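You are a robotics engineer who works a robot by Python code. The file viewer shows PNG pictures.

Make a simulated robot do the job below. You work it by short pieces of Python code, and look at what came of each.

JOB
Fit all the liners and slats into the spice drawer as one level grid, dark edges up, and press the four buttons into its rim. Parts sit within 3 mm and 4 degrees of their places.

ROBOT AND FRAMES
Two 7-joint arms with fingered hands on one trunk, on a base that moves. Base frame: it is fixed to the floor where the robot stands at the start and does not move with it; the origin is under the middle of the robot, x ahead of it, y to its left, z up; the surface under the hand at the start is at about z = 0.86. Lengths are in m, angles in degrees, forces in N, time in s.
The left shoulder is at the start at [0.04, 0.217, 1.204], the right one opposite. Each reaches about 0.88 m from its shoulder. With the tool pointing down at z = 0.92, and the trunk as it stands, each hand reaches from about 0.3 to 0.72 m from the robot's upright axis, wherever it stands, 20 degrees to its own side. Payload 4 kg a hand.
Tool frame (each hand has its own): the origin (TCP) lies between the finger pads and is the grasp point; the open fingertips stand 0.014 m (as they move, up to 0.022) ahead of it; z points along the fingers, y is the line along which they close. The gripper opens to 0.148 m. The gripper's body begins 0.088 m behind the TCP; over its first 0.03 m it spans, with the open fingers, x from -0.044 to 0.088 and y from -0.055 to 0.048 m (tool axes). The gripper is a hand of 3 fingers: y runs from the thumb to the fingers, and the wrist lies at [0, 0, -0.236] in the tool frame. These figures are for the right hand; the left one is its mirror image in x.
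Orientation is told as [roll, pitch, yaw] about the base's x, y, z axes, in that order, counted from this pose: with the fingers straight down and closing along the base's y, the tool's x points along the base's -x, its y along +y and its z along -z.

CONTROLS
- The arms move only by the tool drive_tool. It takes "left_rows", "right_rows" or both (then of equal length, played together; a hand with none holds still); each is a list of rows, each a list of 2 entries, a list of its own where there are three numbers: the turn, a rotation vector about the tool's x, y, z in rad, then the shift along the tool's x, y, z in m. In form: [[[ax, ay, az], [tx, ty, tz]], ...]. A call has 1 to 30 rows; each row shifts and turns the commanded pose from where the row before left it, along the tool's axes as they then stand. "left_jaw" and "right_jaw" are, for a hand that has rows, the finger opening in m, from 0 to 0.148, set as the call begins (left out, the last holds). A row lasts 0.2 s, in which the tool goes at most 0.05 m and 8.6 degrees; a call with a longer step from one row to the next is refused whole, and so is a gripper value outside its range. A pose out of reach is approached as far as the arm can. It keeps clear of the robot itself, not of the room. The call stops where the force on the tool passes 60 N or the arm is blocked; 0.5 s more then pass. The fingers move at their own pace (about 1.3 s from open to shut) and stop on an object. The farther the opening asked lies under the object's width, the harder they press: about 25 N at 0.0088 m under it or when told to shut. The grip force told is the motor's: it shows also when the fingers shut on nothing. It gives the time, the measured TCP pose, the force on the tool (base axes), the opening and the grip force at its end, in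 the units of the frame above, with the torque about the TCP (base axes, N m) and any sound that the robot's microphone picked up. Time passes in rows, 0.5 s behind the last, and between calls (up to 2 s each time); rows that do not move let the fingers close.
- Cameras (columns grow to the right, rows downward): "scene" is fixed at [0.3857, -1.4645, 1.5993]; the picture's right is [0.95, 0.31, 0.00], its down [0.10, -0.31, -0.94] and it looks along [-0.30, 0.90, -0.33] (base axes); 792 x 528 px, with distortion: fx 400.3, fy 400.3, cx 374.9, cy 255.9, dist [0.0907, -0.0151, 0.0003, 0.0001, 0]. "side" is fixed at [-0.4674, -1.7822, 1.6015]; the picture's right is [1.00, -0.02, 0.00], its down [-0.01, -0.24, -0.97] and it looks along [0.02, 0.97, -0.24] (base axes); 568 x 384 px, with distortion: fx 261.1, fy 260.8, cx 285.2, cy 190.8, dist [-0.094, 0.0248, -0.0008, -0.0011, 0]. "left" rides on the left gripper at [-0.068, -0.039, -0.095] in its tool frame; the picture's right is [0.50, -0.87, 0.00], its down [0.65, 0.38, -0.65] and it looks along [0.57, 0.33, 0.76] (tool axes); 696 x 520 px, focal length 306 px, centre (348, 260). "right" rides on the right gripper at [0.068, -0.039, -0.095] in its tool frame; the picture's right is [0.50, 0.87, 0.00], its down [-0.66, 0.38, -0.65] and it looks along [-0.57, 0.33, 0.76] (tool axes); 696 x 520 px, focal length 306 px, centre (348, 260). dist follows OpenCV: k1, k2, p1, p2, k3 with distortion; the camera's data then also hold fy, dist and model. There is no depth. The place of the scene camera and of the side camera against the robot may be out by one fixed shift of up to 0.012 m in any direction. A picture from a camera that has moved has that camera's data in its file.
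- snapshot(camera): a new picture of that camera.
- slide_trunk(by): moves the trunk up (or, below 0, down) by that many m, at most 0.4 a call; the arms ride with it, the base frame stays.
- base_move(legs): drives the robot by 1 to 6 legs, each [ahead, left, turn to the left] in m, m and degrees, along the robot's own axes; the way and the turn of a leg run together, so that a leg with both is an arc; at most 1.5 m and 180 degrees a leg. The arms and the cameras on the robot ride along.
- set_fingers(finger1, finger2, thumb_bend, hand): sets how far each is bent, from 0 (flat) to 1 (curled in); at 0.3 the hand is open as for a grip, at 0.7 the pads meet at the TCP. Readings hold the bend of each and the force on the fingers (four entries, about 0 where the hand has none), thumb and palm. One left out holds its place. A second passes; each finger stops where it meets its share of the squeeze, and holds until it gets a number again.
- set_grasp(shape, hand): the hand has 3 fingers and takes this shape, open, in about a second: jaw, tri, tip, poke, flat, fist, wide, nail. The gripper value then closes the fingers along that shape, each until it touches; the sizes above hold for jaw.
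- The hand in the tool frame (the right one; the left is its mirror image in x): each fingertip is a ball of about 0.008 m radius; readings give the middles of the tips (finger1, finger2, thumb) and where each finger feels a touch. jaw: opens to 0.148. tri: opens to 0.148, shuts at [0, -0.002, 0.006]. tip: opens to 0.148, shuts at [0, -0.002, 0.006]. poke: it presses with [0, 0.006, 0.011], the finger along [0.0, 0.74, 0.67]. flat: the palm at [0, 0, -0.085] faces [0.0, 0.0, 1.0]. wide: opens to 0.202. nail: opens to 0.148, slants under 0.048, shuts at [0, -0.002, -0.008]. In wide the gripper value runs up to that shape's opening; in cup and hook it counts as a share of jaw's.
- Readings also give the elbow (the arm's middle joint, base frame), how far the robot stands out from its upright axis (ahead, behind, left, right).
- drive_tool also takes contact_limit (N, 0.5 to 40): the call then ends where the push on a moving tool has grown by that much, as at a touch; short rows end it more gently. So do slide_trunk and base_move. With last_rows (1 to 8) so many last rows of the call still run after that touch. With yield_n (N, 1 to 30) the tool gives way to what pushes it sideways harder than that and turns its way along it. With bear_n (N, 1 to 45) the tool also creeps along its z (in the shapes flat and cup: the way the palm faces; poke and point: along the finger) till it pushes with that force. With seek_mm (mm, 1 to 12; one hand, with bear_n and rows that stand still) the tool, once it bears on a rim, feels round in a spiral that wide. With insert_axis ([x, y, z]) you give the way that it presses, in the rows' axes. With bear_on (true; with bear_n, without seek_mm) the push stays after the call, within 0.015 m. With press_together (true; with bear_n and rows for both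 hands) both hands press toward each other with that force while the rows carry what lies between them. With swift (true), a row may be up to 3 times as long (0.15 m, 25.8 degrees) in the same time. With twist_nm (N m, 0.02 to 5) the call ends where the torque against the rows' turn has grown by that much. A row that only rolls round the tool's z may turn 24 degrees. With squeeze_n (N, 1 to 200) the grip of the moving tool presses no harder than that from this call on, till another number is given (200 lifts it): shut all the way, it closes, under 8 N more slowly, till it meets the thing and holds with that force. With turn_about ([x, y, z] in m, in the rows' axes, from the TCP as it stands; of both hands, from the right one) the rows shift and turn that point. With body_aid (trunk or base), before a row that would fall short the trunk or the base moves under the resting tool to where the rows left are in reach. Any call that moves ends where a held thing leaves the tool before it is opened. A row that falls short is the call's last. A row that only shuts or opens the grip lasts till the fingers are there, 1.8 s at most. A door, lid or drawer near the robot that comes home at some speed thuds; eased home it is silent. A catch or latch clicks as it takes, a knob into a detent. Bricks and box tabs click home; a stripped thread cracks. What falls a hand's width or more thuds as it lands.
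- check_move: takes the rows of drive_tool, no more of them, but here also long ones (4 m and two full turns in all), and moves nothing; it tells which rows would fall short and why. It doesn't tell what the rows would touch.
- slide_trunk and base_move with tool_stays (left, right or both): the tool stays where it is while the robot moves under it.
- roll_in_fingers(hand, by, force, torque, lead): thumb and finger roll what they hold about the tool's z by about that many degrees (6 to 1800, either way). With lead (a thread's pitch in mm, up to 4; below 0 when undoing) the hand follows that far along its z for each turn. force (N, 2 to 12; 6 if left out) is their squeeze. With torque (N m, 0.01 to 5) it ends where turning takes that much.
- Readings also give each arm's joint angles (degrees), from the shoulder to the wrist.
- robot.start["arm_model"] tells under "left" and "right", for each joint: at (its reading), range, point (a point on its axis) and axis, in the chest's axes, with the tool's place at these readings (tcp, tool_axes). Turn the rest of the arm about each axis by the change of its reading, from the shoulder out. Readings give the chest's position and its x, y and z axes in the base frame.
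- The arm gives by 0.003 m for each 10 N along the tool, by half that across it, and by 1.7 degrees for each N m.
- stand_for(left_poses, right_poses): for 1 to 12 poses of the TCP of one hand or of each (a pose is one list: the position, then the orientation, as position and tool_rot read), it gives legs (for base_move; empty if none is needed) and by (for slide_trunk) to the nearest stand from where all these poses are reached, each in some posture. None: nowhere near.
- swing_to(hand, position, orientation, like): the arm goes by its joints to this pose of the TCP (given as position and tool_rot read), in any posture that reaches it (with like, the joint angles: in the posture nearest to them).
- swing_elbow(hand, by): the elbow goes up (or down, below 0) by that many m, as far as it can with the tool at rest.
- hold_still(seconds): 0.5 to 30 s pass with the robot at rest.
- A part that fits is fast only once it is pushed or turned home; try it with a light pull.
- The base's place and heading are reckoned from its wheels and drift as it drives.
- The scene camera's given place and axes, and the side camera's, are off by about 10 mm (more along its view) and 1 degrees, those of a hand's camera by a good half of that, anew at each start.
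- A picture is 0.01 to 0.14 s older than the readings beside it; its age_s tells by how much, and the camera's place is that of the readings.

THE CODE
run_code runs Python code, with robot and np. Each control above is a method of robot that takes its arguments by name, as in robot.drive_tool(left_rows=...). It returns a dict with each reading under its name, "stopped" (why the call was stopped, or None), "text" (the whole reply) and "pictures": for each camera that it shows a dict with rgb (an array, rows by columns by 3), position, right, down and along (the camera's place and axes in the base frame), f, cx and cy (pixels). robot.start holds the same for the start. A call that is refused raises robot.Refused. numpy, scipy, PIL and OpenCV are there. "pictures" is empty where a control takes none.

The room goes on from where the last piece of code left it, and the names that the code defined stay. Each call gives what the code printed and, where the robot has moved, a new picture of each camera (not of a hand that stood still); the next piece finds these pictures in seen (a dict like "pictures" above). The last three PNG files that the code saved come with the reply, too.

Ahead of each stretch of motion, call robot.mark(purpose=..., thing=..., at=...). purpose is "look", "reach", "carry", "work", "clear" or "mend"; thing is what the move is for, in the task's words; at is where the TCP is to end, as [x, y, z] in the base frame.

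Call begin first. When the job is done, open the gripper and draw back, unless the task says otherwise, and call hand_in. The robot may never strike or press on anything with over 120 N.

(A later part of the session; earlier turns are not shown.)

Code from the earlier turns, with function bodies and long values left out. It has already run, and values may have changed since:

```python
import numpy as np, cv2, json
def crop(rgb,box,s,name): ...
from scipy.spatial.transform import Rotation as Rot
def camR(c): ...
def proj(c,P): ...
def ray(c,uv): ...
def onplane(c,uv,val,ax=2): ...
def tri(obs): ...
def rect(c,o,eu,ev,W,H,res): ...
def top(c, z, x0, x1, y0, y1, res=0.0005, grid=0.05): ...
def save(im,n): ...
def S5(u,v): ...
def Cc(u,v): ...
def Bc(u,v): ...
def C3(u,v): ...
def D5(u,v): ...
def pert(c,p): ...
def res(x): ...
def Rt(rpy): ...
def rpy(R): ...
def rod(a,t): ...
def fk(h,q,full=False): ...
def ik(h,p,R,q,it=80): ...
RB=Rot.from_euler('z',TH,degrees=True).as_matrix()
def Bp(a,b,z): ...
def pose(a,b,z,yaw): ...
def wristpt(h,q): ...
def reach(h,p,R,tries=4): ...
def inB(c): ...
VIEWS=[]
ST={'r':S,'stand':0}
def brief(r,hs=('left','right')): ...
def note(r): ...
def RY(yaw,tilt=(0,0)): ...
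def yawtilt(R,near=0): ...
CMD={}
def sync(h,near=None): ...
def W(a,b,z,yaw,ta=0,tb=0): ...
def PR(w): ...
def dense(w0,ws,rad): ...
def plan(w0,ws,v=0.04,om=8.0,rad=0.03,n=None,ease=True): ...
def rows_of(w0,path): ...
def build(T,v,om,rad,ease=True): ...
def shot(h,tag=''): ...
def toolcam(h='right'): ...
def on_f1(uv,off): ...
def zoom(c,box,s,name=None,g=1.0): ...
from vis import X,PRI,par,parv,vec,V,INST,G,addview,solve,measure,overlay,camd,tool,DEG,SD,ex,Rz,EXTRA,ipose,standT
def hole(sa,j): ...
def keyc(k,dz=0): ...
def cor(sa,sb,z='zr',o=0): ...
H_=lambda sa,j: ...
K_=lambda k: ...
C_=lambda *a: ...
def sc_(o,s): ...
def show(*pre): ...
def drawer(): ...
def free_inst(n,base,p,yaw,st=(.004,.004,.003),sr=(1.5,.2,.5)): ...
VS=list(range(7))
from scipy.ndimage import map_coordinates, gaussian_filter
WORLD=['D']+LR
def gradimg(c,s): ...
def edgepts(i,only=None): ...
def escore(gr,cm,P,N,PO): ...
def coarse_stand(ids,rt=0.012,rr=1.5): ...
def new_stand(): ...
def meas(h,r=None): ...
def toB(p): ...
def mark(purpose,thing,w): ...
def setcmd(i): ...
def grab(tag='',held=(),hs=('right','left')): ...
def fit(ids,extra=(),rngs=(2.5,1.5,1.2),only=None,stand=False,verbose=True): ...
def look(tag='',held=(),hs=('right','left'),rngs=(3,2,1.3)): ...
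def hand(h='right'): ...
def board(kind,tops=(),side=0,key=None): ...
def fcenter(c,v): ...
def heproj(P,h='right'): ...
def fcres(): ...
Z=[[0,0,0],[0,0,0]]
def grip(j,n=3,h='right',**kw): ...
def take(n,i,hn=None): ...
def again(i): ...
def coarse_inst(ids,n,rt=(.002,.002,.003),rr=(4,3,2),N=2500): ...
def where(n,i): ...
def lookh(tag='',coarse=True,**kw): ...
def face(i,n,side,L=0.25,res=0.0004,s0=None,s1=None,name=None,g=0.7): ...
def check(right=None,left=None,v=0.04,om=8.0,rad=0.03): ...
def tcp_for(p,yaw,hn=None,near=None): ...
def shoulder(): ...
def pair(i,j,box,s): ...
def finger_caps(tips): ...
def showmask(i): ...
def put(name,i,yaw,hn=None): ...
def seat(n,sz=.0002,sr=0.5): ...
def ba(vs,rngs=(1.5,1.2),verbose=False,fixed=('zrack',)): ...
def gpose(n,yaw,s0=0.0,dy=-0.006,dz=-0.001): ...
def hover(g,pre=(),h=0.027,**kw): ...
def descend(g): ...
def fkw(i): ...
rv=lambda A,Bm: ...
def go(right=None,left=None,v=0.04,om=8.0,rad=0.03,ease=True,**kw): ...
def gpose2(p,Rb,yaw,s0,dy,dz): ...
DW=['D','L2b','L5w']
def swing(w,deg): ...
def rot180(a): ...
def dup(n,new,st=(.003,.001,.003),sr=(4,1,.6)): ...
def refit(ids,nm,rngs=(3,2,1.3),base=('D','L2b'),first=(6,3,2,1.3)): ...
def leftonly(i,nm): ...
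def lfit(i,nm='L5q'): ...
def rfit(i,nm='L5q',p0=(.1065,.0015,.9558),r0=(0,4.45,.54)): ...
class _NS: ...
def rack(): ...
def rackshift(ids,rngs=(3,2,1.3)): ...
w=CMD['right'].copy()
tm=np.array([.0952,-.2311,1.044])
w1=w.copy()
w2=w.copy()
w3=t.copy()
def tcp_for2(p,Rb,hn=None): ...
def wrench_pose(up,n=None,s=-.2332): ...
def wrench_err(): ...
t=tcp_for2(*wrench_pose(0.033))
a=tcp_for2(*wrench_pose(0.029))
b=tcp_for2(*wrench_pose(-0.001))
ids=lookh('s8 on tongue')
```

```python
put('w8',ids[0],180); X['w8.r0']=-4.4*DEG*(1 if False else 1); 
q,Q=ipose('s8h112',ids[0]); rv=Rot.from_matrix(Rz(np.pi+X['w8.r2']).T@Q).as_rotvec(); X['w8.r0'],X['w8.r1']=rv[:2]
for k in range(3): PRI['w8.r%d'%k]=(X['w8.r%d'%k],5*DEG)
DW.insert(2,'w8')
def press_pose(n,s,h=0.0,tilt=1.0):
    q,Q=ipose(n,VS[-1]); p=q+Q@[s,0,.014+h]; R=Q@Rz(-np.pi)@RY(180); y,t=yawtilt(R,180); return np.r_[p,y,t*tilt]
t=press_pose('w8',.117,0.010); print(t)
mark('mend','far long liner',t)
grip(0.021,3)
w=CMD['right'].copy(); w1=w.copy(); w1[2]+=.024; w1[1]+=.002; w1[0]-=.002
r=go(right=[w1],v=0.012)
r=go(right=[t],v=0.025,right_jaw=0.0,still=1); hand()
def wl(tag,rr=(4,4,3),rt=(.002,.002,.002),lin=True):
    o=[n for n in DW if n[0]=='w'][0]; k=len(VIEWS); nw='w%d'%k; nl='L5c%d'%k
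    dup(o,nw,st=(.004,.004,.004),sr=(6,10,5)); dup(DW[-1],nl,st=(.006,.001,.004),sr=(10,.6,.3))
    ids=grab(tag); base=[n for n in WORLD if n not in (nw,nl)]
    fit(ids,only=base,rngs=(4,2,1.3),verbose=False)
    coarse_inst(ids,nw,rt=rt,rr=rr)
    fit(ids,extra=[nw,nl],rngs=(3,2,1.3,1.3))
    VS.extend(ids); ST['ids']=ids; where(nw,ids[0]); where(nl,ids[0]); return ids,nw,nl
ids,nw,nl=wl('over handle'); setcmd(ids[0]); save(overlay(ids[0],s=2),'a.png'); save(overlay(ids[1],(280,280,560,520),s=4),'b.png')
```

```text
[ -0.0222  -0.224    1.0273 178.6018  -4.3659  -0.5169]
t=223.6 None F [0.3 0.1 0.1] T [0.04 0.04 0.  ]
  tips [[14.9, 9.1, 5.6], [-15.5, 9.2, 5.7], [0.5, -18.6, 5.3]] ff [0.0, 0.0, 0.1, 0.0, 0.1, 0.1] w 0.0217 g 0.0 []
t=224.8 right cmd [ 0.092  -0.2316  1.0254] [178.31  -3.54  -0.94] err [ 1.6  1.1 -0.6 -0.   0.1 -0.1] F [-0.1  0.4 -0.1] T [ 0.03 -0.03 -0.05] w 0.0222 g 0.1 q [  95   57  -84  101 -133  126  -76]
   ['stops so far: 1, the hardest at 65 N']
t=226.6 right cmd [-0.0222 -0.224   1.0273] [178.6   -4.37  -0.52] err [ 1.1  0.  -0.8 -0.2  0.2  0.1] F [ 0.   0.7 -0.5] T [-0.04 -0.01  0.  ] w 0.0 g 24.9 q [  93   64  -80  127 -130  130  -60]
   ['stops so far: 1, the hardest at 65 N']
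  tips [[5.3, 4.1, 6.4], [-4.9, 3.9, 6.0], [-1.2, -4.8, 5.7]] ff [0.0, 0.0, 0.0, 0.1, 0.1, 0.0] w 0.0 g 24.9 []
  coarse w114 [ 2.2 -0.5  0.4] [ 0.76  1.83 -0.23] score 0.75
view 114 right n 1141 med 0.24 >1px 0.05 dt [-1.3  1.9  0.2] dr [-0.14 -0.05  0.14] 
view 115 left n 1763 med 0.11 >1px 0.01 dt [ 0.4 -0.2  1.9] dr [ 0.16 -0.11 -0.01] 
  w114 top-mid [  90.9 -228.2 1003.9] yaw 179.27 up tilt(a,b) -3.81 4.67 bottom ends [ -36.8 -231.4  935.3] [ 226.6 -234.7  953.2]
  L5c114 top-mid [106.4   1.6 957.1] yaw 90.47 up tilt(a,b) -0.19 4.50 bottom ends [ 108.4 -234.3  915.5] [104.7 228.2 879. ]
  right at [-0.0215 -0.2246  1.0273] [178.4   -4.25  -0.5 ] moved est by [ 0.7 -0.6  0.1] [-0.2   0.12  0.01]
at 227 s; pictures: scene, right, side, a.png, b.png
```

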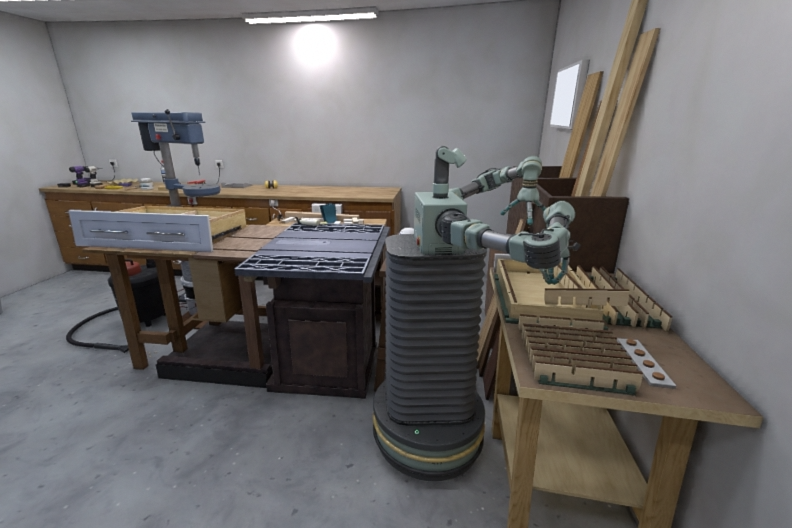

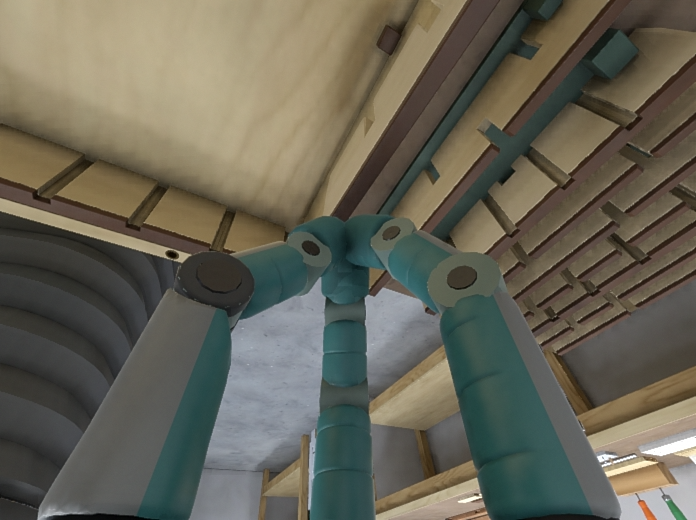

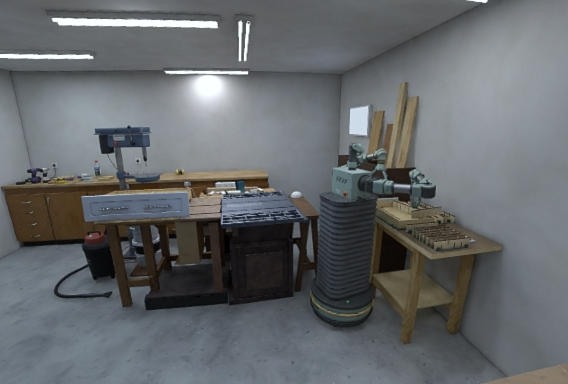

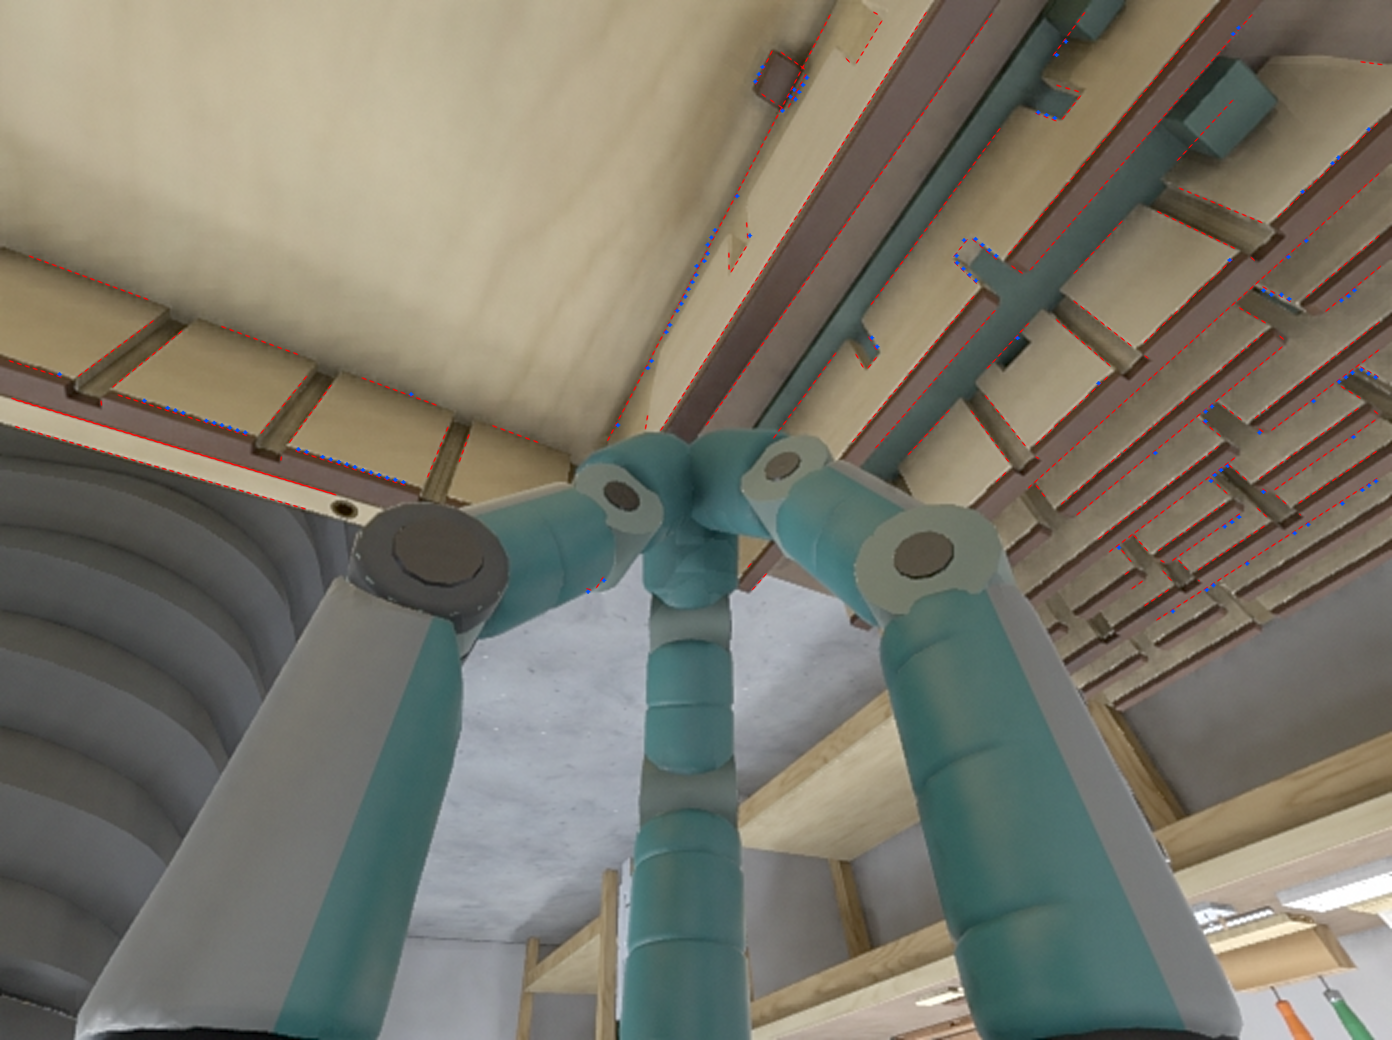

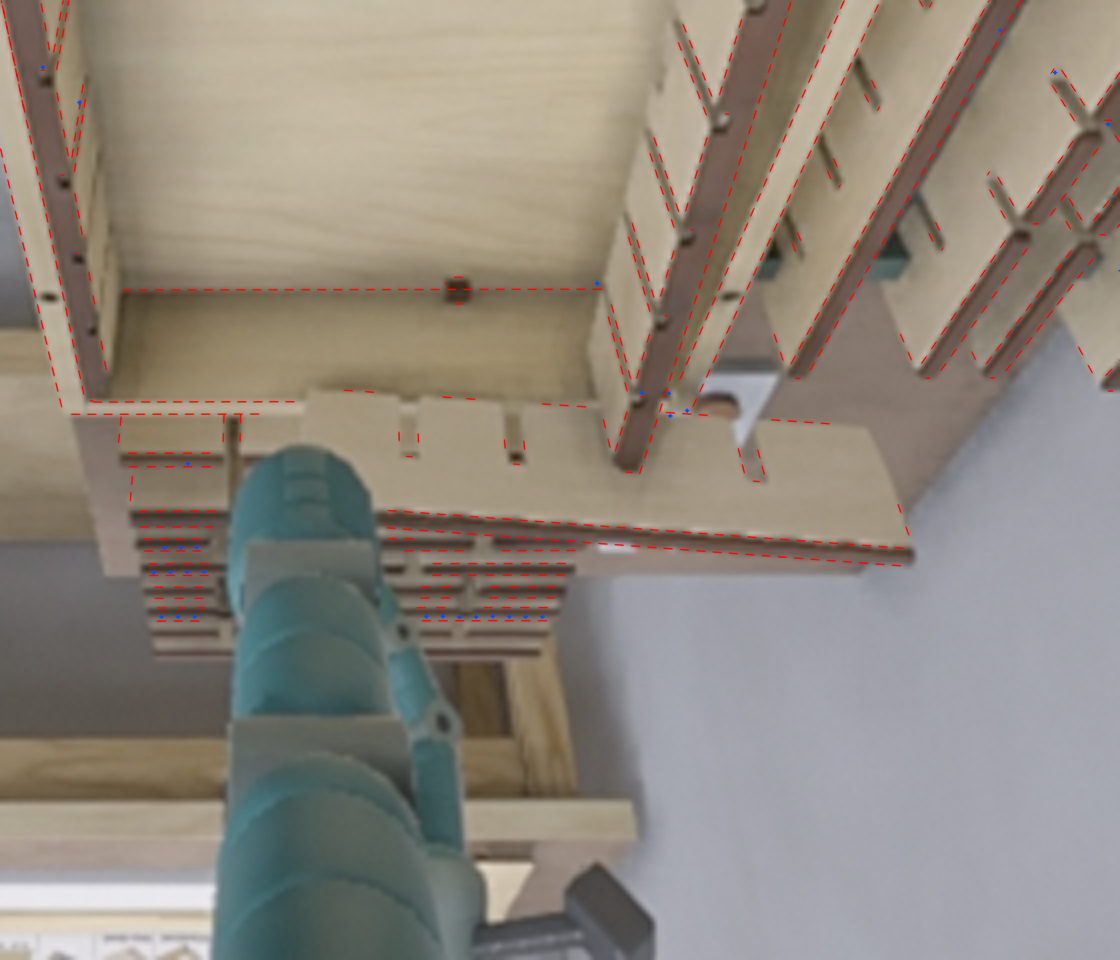

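```python
t0=press_pose(nw,.117,0.003); print(t0)
d=np.array([-0.22,-0.075,-1.0])
t1=t0.copy(); t1[:3]+=d*0.034; t1[5]-=5
mark('mend','far long liner',t1)
r=go(right=[t0],v=0.006)
r=go(right=[t1],v=0.0025,contact_limit=35,still=1); hand(); print(meas('right')[0],t0[:3])
cm=CMD['right'].copy()
ids,nw,nl=wl('press handle 1',rr=(3,6,3),rt=(.003,.002,.003)); save(overlay(ids[0],s=2),'a.png'); save(overlay(ids[1],(280,60,600,520),s=2.5),'b.png'); print(lfit(ids[1]))
```

```text
[ -0.0269  -0.2253   1.0129 179.1092  -4.675   -3.8185]
t=228.0 right cmd [-0.0269 -0.2253  1.0129] [179.11  -4.68  -3.82] err [ 0.9  2.7 -0.3  0.1  0.1  0.1] F [-1.   1.2  0.5] T [-0.01 -0.02 -0.02] w 0.0 g 25.0 q [  91   65  -79  132 -132  128  -56]
   ['stops so far: 1, the hardest at 65 N']
t=231.0 right cmd [-0.0344 -0.2278  0.9789] [179.11  -4.68  -8.82] err [ 5.9  3.1 26.1  0.1  0.1  1.4] F [ 0.3 -0.1  5. ] T [-0.02 -0.02  0.03] w 0.0 g 24.9 q [  90   67  -79  136 -135  126  -53]
  STOP: stopped in row 12 (right hand): the force on the tool changed by as much as was asked; the commanded pose now lies on the row's line, as far along as the tool got
   ['stops so far: 1, the hardest at 65 N', "stopped in row 12 (right hand): the force on the tool changed by as much as was asked; the commanded pose now lies on the row's line, as far along as the tool got"]
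  tips [[6.5, 2.7, 4.1], [-3.2, 4.0, 4.5], [-0.7, -5.3, 4.6]] ff [0.0, 0.0, 0.0, 0.0, 0.0, 0.1] w 0.0 g 24.9 []
[-0.0285 -0.2248  1.0049] [-0.0269 -0.2253  1.0129]
  coarse w116 [ 0.1  0.2 -0.7] [0.12 0.69 1.42] score 0.71
view 116 right n 1109 med 0.26 >1px 0.04 dt [ 1.7 -0.1  0.2] dr [-0.13 -0.04  0.11] 
view 117 left n 1762 med 0.11 >1px 0.01 dt [ 0.8 -0.2  1.7] dr [ 0.15 -0.09 -0.01] 
  w116 top-mid [  90.8 -228.6 1003.7] yaw -179.46 up tilt(a,b) -4.57 4.76 bottom ends [ -36.  -234.8  933.6] [ 227.1 -232.4  954.6]
  L5c116 top-mid [106.3   1.7 957.2] yaw 90.46 up tilt(a,b) -0.23 4.48 bottom ends [ 108.4 -234.3  915.6] [104.7 228.3 879.3]
(array([106.2706,   1.7528, 957.2813,  -0.2567,   4.4409,   0.4969]), [np.float64(0.3239088011962647)])
at 231 s; pictures: scene, right, side, a.png, b.png
```

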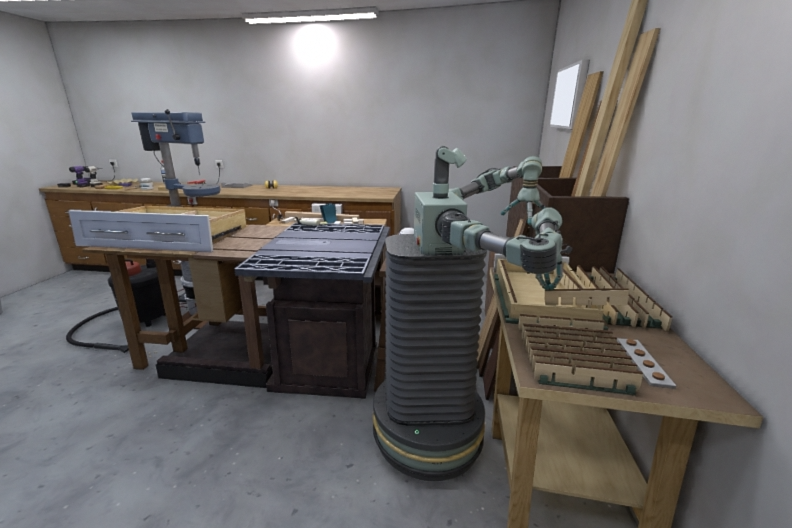

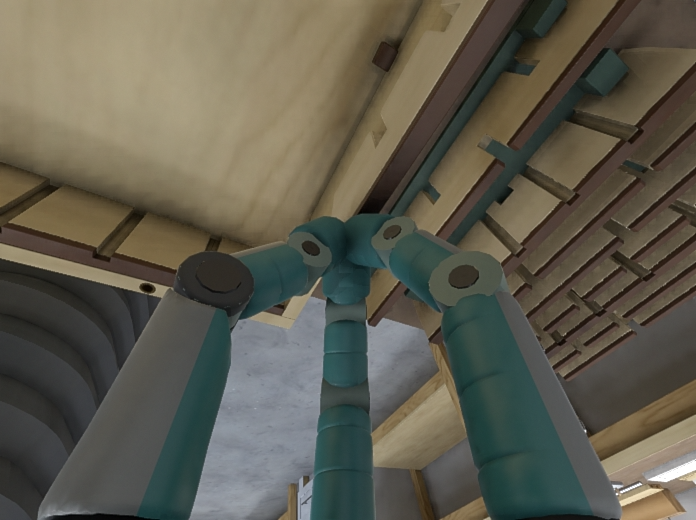

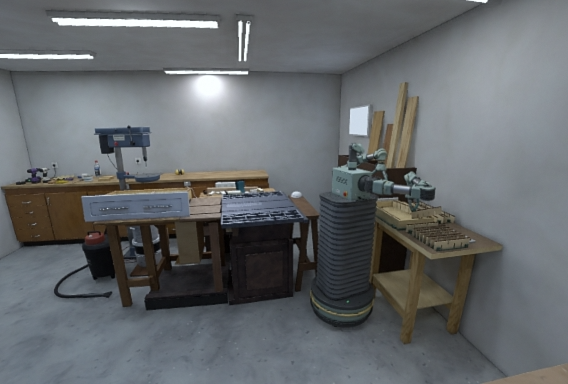

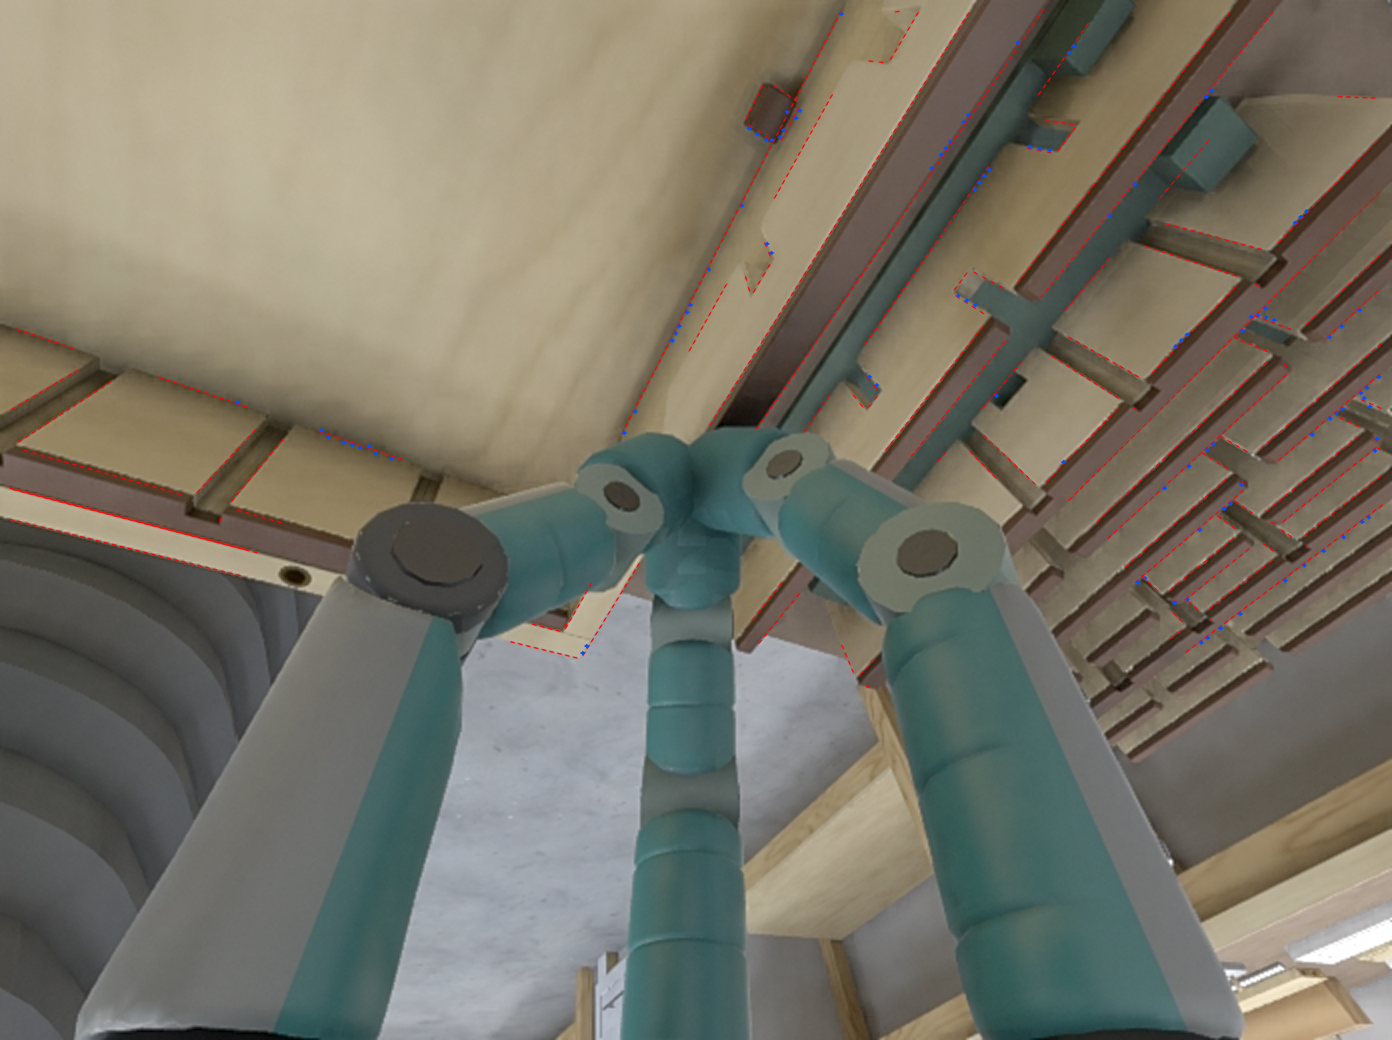

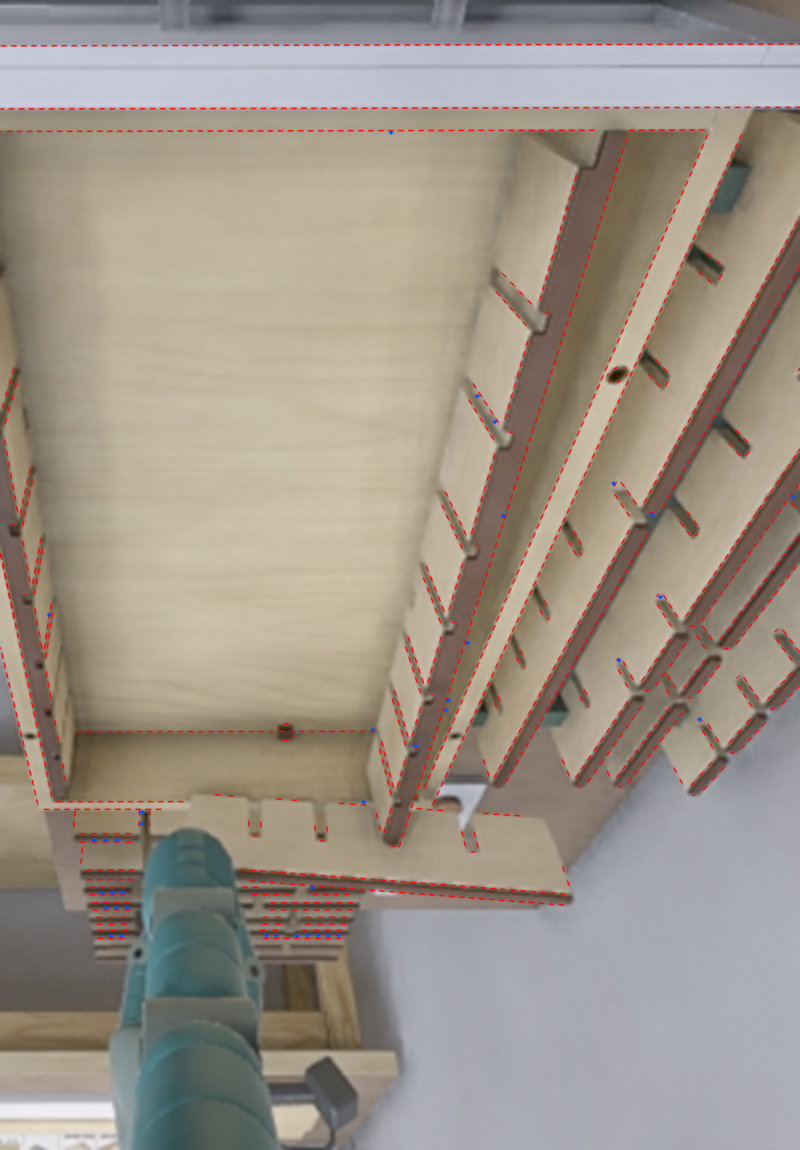

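```python
T_={101:196.1,103:197.6,105:209.8,107:212.2,109:218.2,111:219.6,113:222.1,115:226.6,117:231.0}
for i,t in T_.items():
    o,sd=lfit(i); print(i,t,o.round(2),'left top z %.2f right %.2f'%(o[2]-239.5*np.sin(o[4]*DEG),o[2]+239.5*np.sin(o[4]*DEG)))
ims=[]
for i in (45,93,103,105,109,117):
    for k in range(3): PRI['v%d.r%d'%(i,k)]=(0,1*DEG); PRI['v%d.t%d'%(i,k)]=(0,0.005)
    V[i]['obs']={}; fit([i],only=['D','L2b'],rngs=(3,2,1.3),verbose=False)
    ims.append(top(camd(i),0.936,0.085,0.145,0.19,0.255,res=0.00013,grid=0.01))
save(np.vstack([np.hstack(ims[:3]),np.hstack(ims[3:])]),'a.png')
```

```text
101 196.1 [106.14   1.71 956.38  -0.69   4.53   0.49] left top z 937.45 right 975.32
103 197.6 [106.48   1.53 956.19  -0.08   4.63   0.49] left top z 936.86 right 975.52
105 209.8 [106.35   1.7  956.43  -0.1    4.49   0.52] left top z 937.66 right 975.20
107 212.2 [106.22   1.8  956.46  -0.12   4.44   0.52] left top z 937.91 right 975.02
109 218.2 [106.24   1.64 956.5   -0.23   4.44   0.52] left top z 937.94 right 975.06
111 219.6 [106.51   1.34 956.06  -0.29   4.56   0.48] left top z 937.01 right 975.10
113 222.1 [106.3    1.79 957.21  -0.16   4.4    0.55] left top z 938.84 right 975.58
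115 226.6 [106.33   1.59 957.12  -0.28   4.52   0.48] left top z 938.26 right 975.99
117 231.0 [106.27   1.75 957.28  -0.26   4.44   0.5 ] left top z 938.74 right 975.83
at 231 s; pictures: a.png
```

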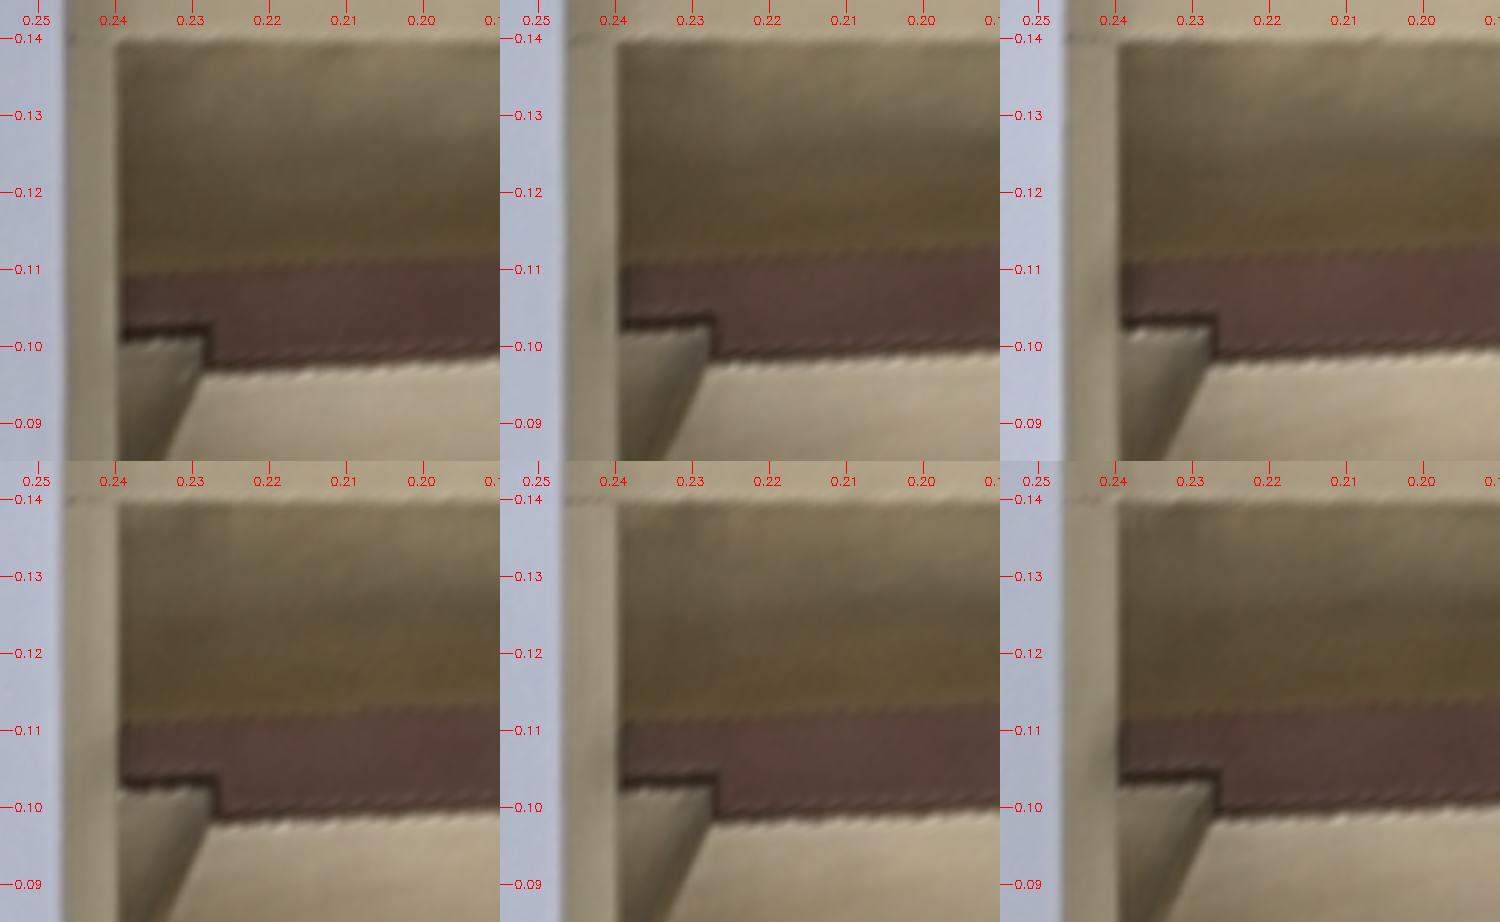

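```python
setcmd(ids[0]); t0=press_pose(nw,.119,0.001); t0[3]=180; print(t0)
u=CMD['right'].copy(); u[2]+=0.005
r=go(right=[u,t0],v=0.004,rad=0.002,still=1)
ids,nw,nl=wl('recentre handle',rr=(1,1,1),rt=(.001,.001,.001)); setcmd(ids[0]); t0=press_pose(nw,.119,0.0); t0[3]=180; print('off',((CMD['right']-t0)[:3]*1e3).round(1))
d=np.array([-0.15,-0.07,-1.0]); t1=t0.copy(); t1[:3]+=d*0.025; t1[5]-=1.5
mark('mend','far long liner',t1)
r=go(right=[t1],v=0.004,still=2); hand(); print(meas('right')[0],t0[:3]); CMD['right']=t1.copy()
ids,nw,nl=wl('press handle 2',rr=(3,6,3),rt=(.003,.002,.003)); save(overlay(ids[0],s=2),'a.png'); print(lfit(ids[1]))
```

```text
right at [-0.0289 -0.2254  1.0052] [179.19  -4.66  -7.41] moved est by [-0.3 -0.6  0.2] [-0.02 -0.04 -0.  ]
[ -0.029   -0.2285   1.0092 180.      -4.766   -4.5773]
t=232.1 right cmd [-0.029  -0.2285  1.0092] [180.    -4.77  -4.58] err [-1.8 -0.2 -3.1 -0.1 -0.2  0.1] F [ 0.  -0.5 -0.4] T [ 0.01 -0.    0.  ] w 0.0 g 24.6 q [  90   66  -80  133 -133  127  -56]
   ['stops so far: 1, the hardest at 65 N']
  coarse w118 [ 0.2 -0.2 -0.1] [-0.04 -0.05  0.36] score 0.70
view 118 right n 1087 med 0.23 >1px 0.02 dt [-0.5  0.7  0.3] dr [-0.1  -0.11 -0.06] 
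view 119 left n 1771 med 0.12 >1px 0.01 dt [ 0.4 -0.2  1.9] dr [ 0.16 -0.11 -0.01] 
  w118 top-mid [  90.8 -228.5 1003.9] yaw -179.35 up tilt(a,b) -4.27 4.61 bottom ends [ -36.4 -234.8  934.5] [ 226.9 -231.9  954. ]
  L5c118 top-mid [106.2   1.5 957.5] yaw 90.46 up tilt(a,b) -0.53 4.47 bottom ends [ 108.7 -234.4  915.7] [104.9 228.1 879.5]
  right at [-0.03   -0.2283  1.0072] [179.85  -4.98  -4.59] moved est by [-0.9  0.2 -2. ] [-0.15 -0.21 -0.01]
off [-1.1  0.5 -1.8]
t=234.2 right cmd [-0.0327 -0.2305  0.984 ] [180.    -4.62  -5.78] err [ 0.7  2.6 19.  -0.2 -0.1 -0.7] F [-2.3 -6.5 46.8] T [-0.21  0.01 -0.01] w 0.0 g 24.9 q [  89   67  -80  134 -135  125  -55]
   ['stops so far: 1, the hardest at 65 N']
  tips [[6.1, 2.8, 5.3], [-4.0, 4.5, 5.2], [-0.7, -5.3, 4.6]] ff [0.1, 58.1, 0.1, 0.0, 0.0, 0.0] w 0.0 g 24.9 [('right_touch', [None, [-0.0029, 0.0016, 0.0089], None])]
[-0.032  -0.2279  1.0031] [-0.0289 -0.2287  1.009 ]
  coarse w120 [ 0.9 -0.6 -0.2] [0.14 1.22 0.01] score 0.70
view 120 right n 1076 med 0.26 >1px 0.04 dt [-0.2  0.3 -0.5] dr [-0.04 -0.06  0.04] 
view 121 left n 1740 med 0.11 >1px 0.01 dt [1.9 0.8 1.3] dr [ 0.   -0.06  0.04] 
  w120 top-mid [  90.1 -228.3 1003.8] yaw -179.67 up tilt(a,b) -5.17 4.82 bottom ends [ -36.  -234.1  932.3] [ 226.9 -232.6  956.1]
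  L5c120 top-mid [106.2   1.5 957.4] yaw 90.39 up tilt(a,b) -0.90 4.53 bottom ends [ 108.6 -234.5  916. ] [105.5 228.1 879.3]
(array([106.1433,   1.485 , 957.4465,  -0.9405,   4.5577,   0.4324]), [np.float64(0.32965919167594915)])
at 234 s; pictures: scene, right, side, a.png
```

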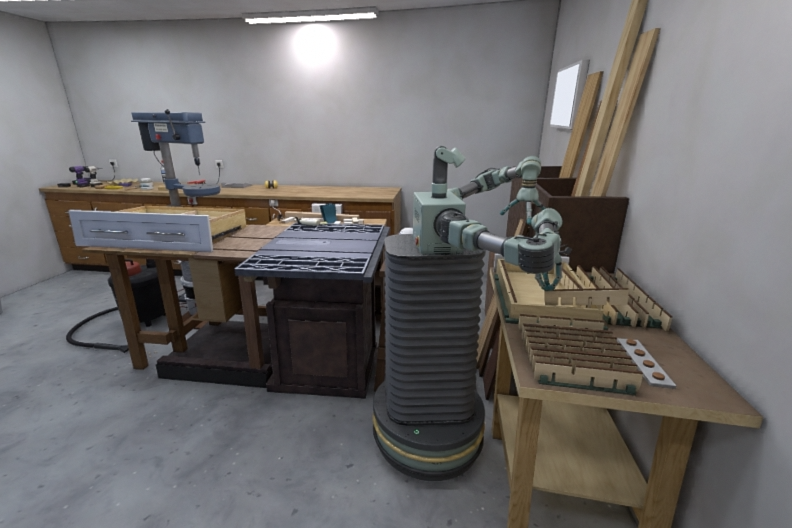

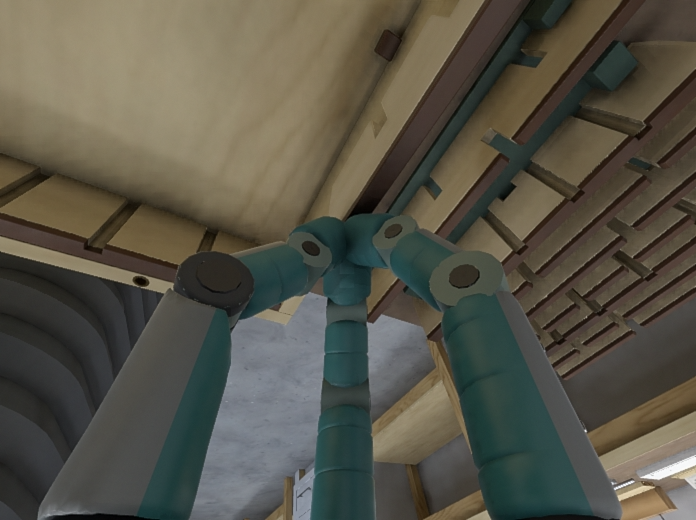

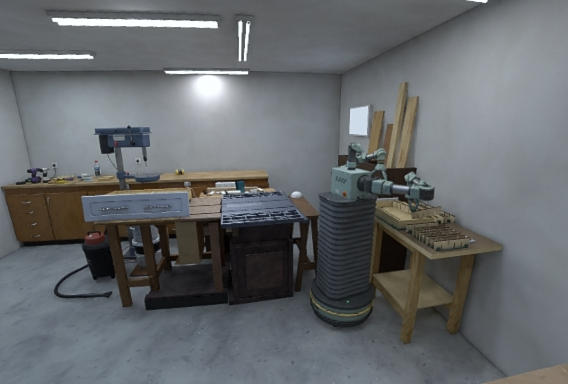

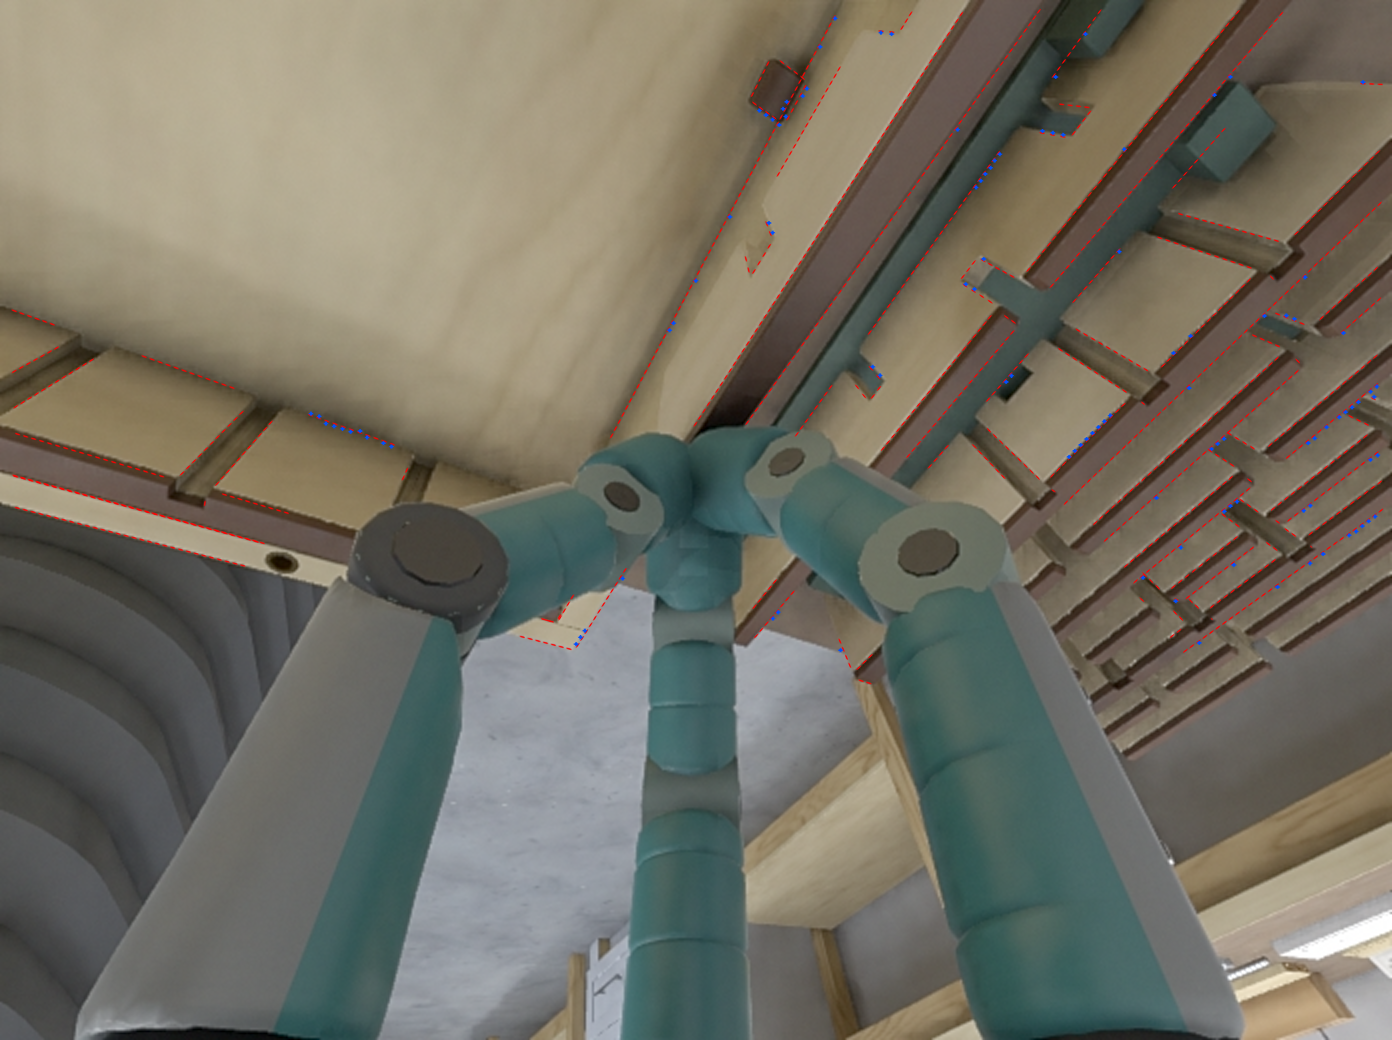

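```python
def prof(i):
    for k in range(3): PRI['v%d.r%d'%(i,k)]=(0,1*DEG); PRI['v%d.t%d'%(i,k)]=(0,0.005)
    V[i]['obs']={}; fit([i],only=['D','L2b'],rngs=(3,2,1.3),verbose=False)
    im=rect(camd(i),[.145,.225,.936],[0,-1,0],[-1,0,0],.045,.06,.0001).astype(float)  # rows: a from .145 down
    p=im[...,1].mean(1); a=.145-np.arange(len(p))*.0001; d=np.gradient(gaussian_filter(p,3))
    def edge(lo,hi,sg):
        m=(a>lo)&(a<hi); w=np.maximum(sg*d[m]-0.5*(sg*d[m]).max(),0); return (a[m]*w).sum()/w.sum()*1e3
    wall=edge(.137,.143,-1); e1=edge(.108,.120,-1); e2=edge(.093,.105,1)
    return np.array([wall,e1-wall+140,e2-wall+140]).round(2)
from scipy.ndimage import gaussian_filter
for i in (45,61,79,83,89,93,99,101,103,105,109,111,113,115,117,119,121): print(i,VIEWS[i]['tag'],prof(i))
for k in range(2):
    r=note(robot.drive_tool(right_rows=[Z]*30)); print(r['time_s'],(np.array(r['right_mean force'])@RB).round(1),(np.array(r['right_force'])@RB).round(1),meas('right')[0])
    ids=grab('press still %d'%k); print(ids[1],prof(ids[1]),lfit(ids[1])[0].round(2))
```

```text
45 far liner down [139.74 111.39  97.92]
61 over high end [139.74 111.69  98.15]
79 over high end, shut [139.8  112.63  98.72]
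83 press 54 b [139.77 112.76  98.91]
89 after shove [139.72 112.83  98.93]
93 deep straddle [139.75 112.66  98.92]
99 lever 3 [139.78 112.58  99.05]
101 lever hold [139.74 112.97  99.08]
103 lever off [139.78 112.76  99.07]
105 hover s8 [139.75 112.95  99.14]
109 s8 over tongue [139.77 113.09  99.13]
111 s8 at tongue [139.75 113.01  99.17]
113 s8 on tongue [139.74 113.56  99.69]
115 over handle [139.81 113.4   99.55]
117 press handle 1 [139.76 113.63  99.78]
119 recentre handle [139.74 113.65  99.74]
121 press handle 2 [139.78 113.8   99.78]
240.3 [-3.1 -6.  46.5] [-2.7 -6.2 45.8] [-0.032  -0.2279  1.0031]
123 [139.76 113.6   99.85] [106.44   1.27 956.91  -0.72   4.58   0.4 ]
246.4 [-2.9 -6.1 46. ] [-3.1 -6.  46. ] [-0.032  -0.2279  1.003 ]
125 [139.75 113.67  99.87] [106.48   1.23 956.81  -0.72   4.56   0.4 ]
at 246 s; pictures: scene, side
```

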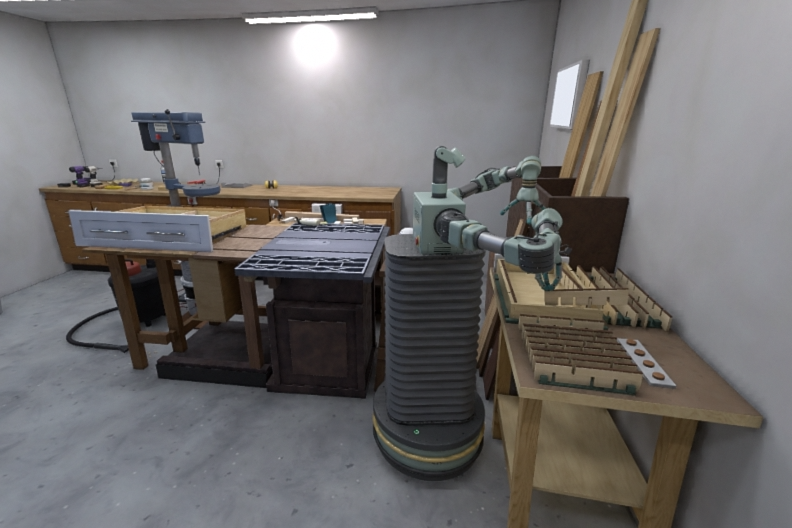

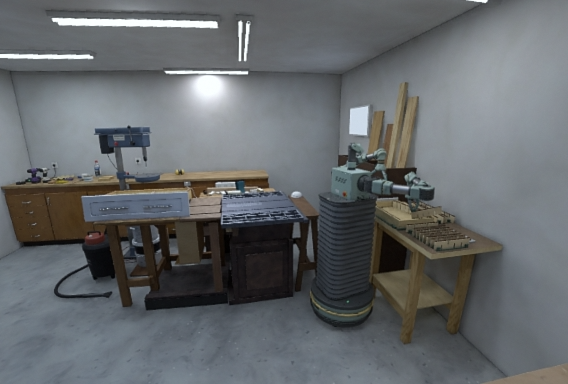

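```python
def grip_pose(n,s0=0.0,dy=-0.005,dz=-0.002,yaw=180):
    q,Q=ipose(n,VS[-1]); R=Q@Rz(-INST[n]['yaw']*DEG)@RY(yaw); p=q+Q@[s0,0,dz]-R[:,1]*dy; y,t=yawtilt(R,yaw); return np.r_[p,y,t]
CMD['right']=t1.copy()
g=grip_pose('w118'); h=grip_pose('w118',dz=.024); print(g)
u=t0.copy(); u[2]+=0.014
mark('mend','short slat (as a wrench for the jammed liner)',g)
r=go(right=[u],v=0.015)
r=go(right=[h],v=0.025,right_jaw=0.022,still=2); hand()
ids,nw,nl=wl('over wrench middle',rr=(1,2,1),rt=(.001,.001,.001)); setcmd(ids[0]); print(prof(ids[1]))
g=grip_pose(nw); m=grip_pose(nw,dz=.012)
r=go(right=[m,g],v=0.006,rad=0.003,contact_limit=4,still=1)
ids,nw,nl=wl('at wrench middle',rr=(1,1,1),rt=(.001,.001,.001)); setcmd(ids[0]); print(prof(ids[1]),'off',((CMD['right']-g)[:3]*1e3).round(1))
```

```text
[  0.091   -0.2337   1.0023 180.4742  -4.6199  -4.2791]
t=248.0 right cmd [-0.0289 -0.2287  1.023 ] [180.    -4.62  -4.28] err [ 0.6  0.3 -1.1 -0.1  0.2  0.3] F [-0.5 -0.4 -0.6] T [-0.02  0.02 -0.04] w 0.0 g 24.6 q [  93   66  -79  132 -131  129  -58]
   ['stops so far: 1, the hardest at 65 N']
t=249.8 right cmd [ 0.089  -0.2316  1.0281] [180.47  -4.62  -4.28] err [-0.4  0.9 -2.1 -0.   0.4  0.1] F [-0.  -0.2 -0.3] T [ 0.01  0.02 -0.01] w 0.0216 g 0.0 q [  94   58  -85  106 -134  124  -74]
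   ['stops so far: 1, the hardest at 65 N']
  tips [[16.1, 10.4, 5.4], [-16.6, 9.2, 7.0], [0.3, -18.9, 6.3]] ff [0.0, 0.0, 0.0, 0.0, 0.1, 0.0] w 0.0216 g 0.0 []
  coarse w126 [-0.3  0.2  0.5] [ 0.09 -0.95  0.47] score 0.78
view 126 right n 867 med 0.15 >1px 0.02 dt [0.6 1.  0. ] dr [ 0.02 -0.05 -0.07] 
view 127 left n 1753 med 0.12 >1px 0.01 dt [ 0.4 -0.3 -0.9] dr [ 0.17 -0.01 -0.01] 
  w126 top-mid [  91.  -228.6 1003.9] yaw -179.23 up tilt(a,b) -4.42 4.68 bottom ends [ -36.  -235.3  934.2] [ 227.2 -231.7  954.4]
  L5c126 top-mid [106.1   1.6 957.7] yaw 90.43 up tilt(a,b) -0.94 4.47 bottom ends [ 108.8 -234.4  916. ] [105.3 228.2 879.8]
  right at [ 0.0876 -0.2309  1.0268] [180.45  -4.28  -4.15] moved est by [-1.5  0.7 -1.3] [-0.02  0.34  0.13]
[139.75 113.75  99.79]
t=251.6 right cmd [ 0.0912 -0.2337  1.0023] [180.59  -4.69  -4.43] err [ 2.1 -0.2  0.   0.3  0.   0.1] F [-0.1 -0.3  0.1] T [-0.01 -0.04  0.  ] w 0.0216 g 0.0 q [  92   58  -85  105 -135  120  -73]
   ['stops so far: 1, the hardest at 65 N']
  coarse w128 [-0.  -0.2  0.4] [ 0.02 -0.34 -0.11] score 0.72
view 128 right n 887 med 0.13 >1px 0.01 dt [-0.1 -0.2  0.4] dr [-0.05 -0.11  0.05] 
view 129 left n 1742 med 0.12 >1px 0.01 dt [ 0.3 -0.4 -0.9] dr [ 0.17 -0.01 -0.01] 
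  w128 top-mid [  91.2 -228.4 1004. ] yaw -179.26 up tilt(a,b) -4.38 4.73 bottom ends [ -35.8 -235.1  934.4] [ 227.4 -231.7  954.3]
  L5c128 top-mid [106.    1.8 958. ] yaw 90.47 up tilt(a,b) -0.92 4.42 bottom ends [ 108.8 -234.1  916.1] [105.1 228.5 880.2]
  right at [ 0.0932 -0.2344  1.0031] [180.96  -4.72  -4.31] moved est by [ 2.  -0.6  0.7] [ 0.37 -0.02  0.12]
[139.77 113.77  99.79] off [ 2.  -0.6  0.7]
at 252 s; pictures: scene, right, side
```

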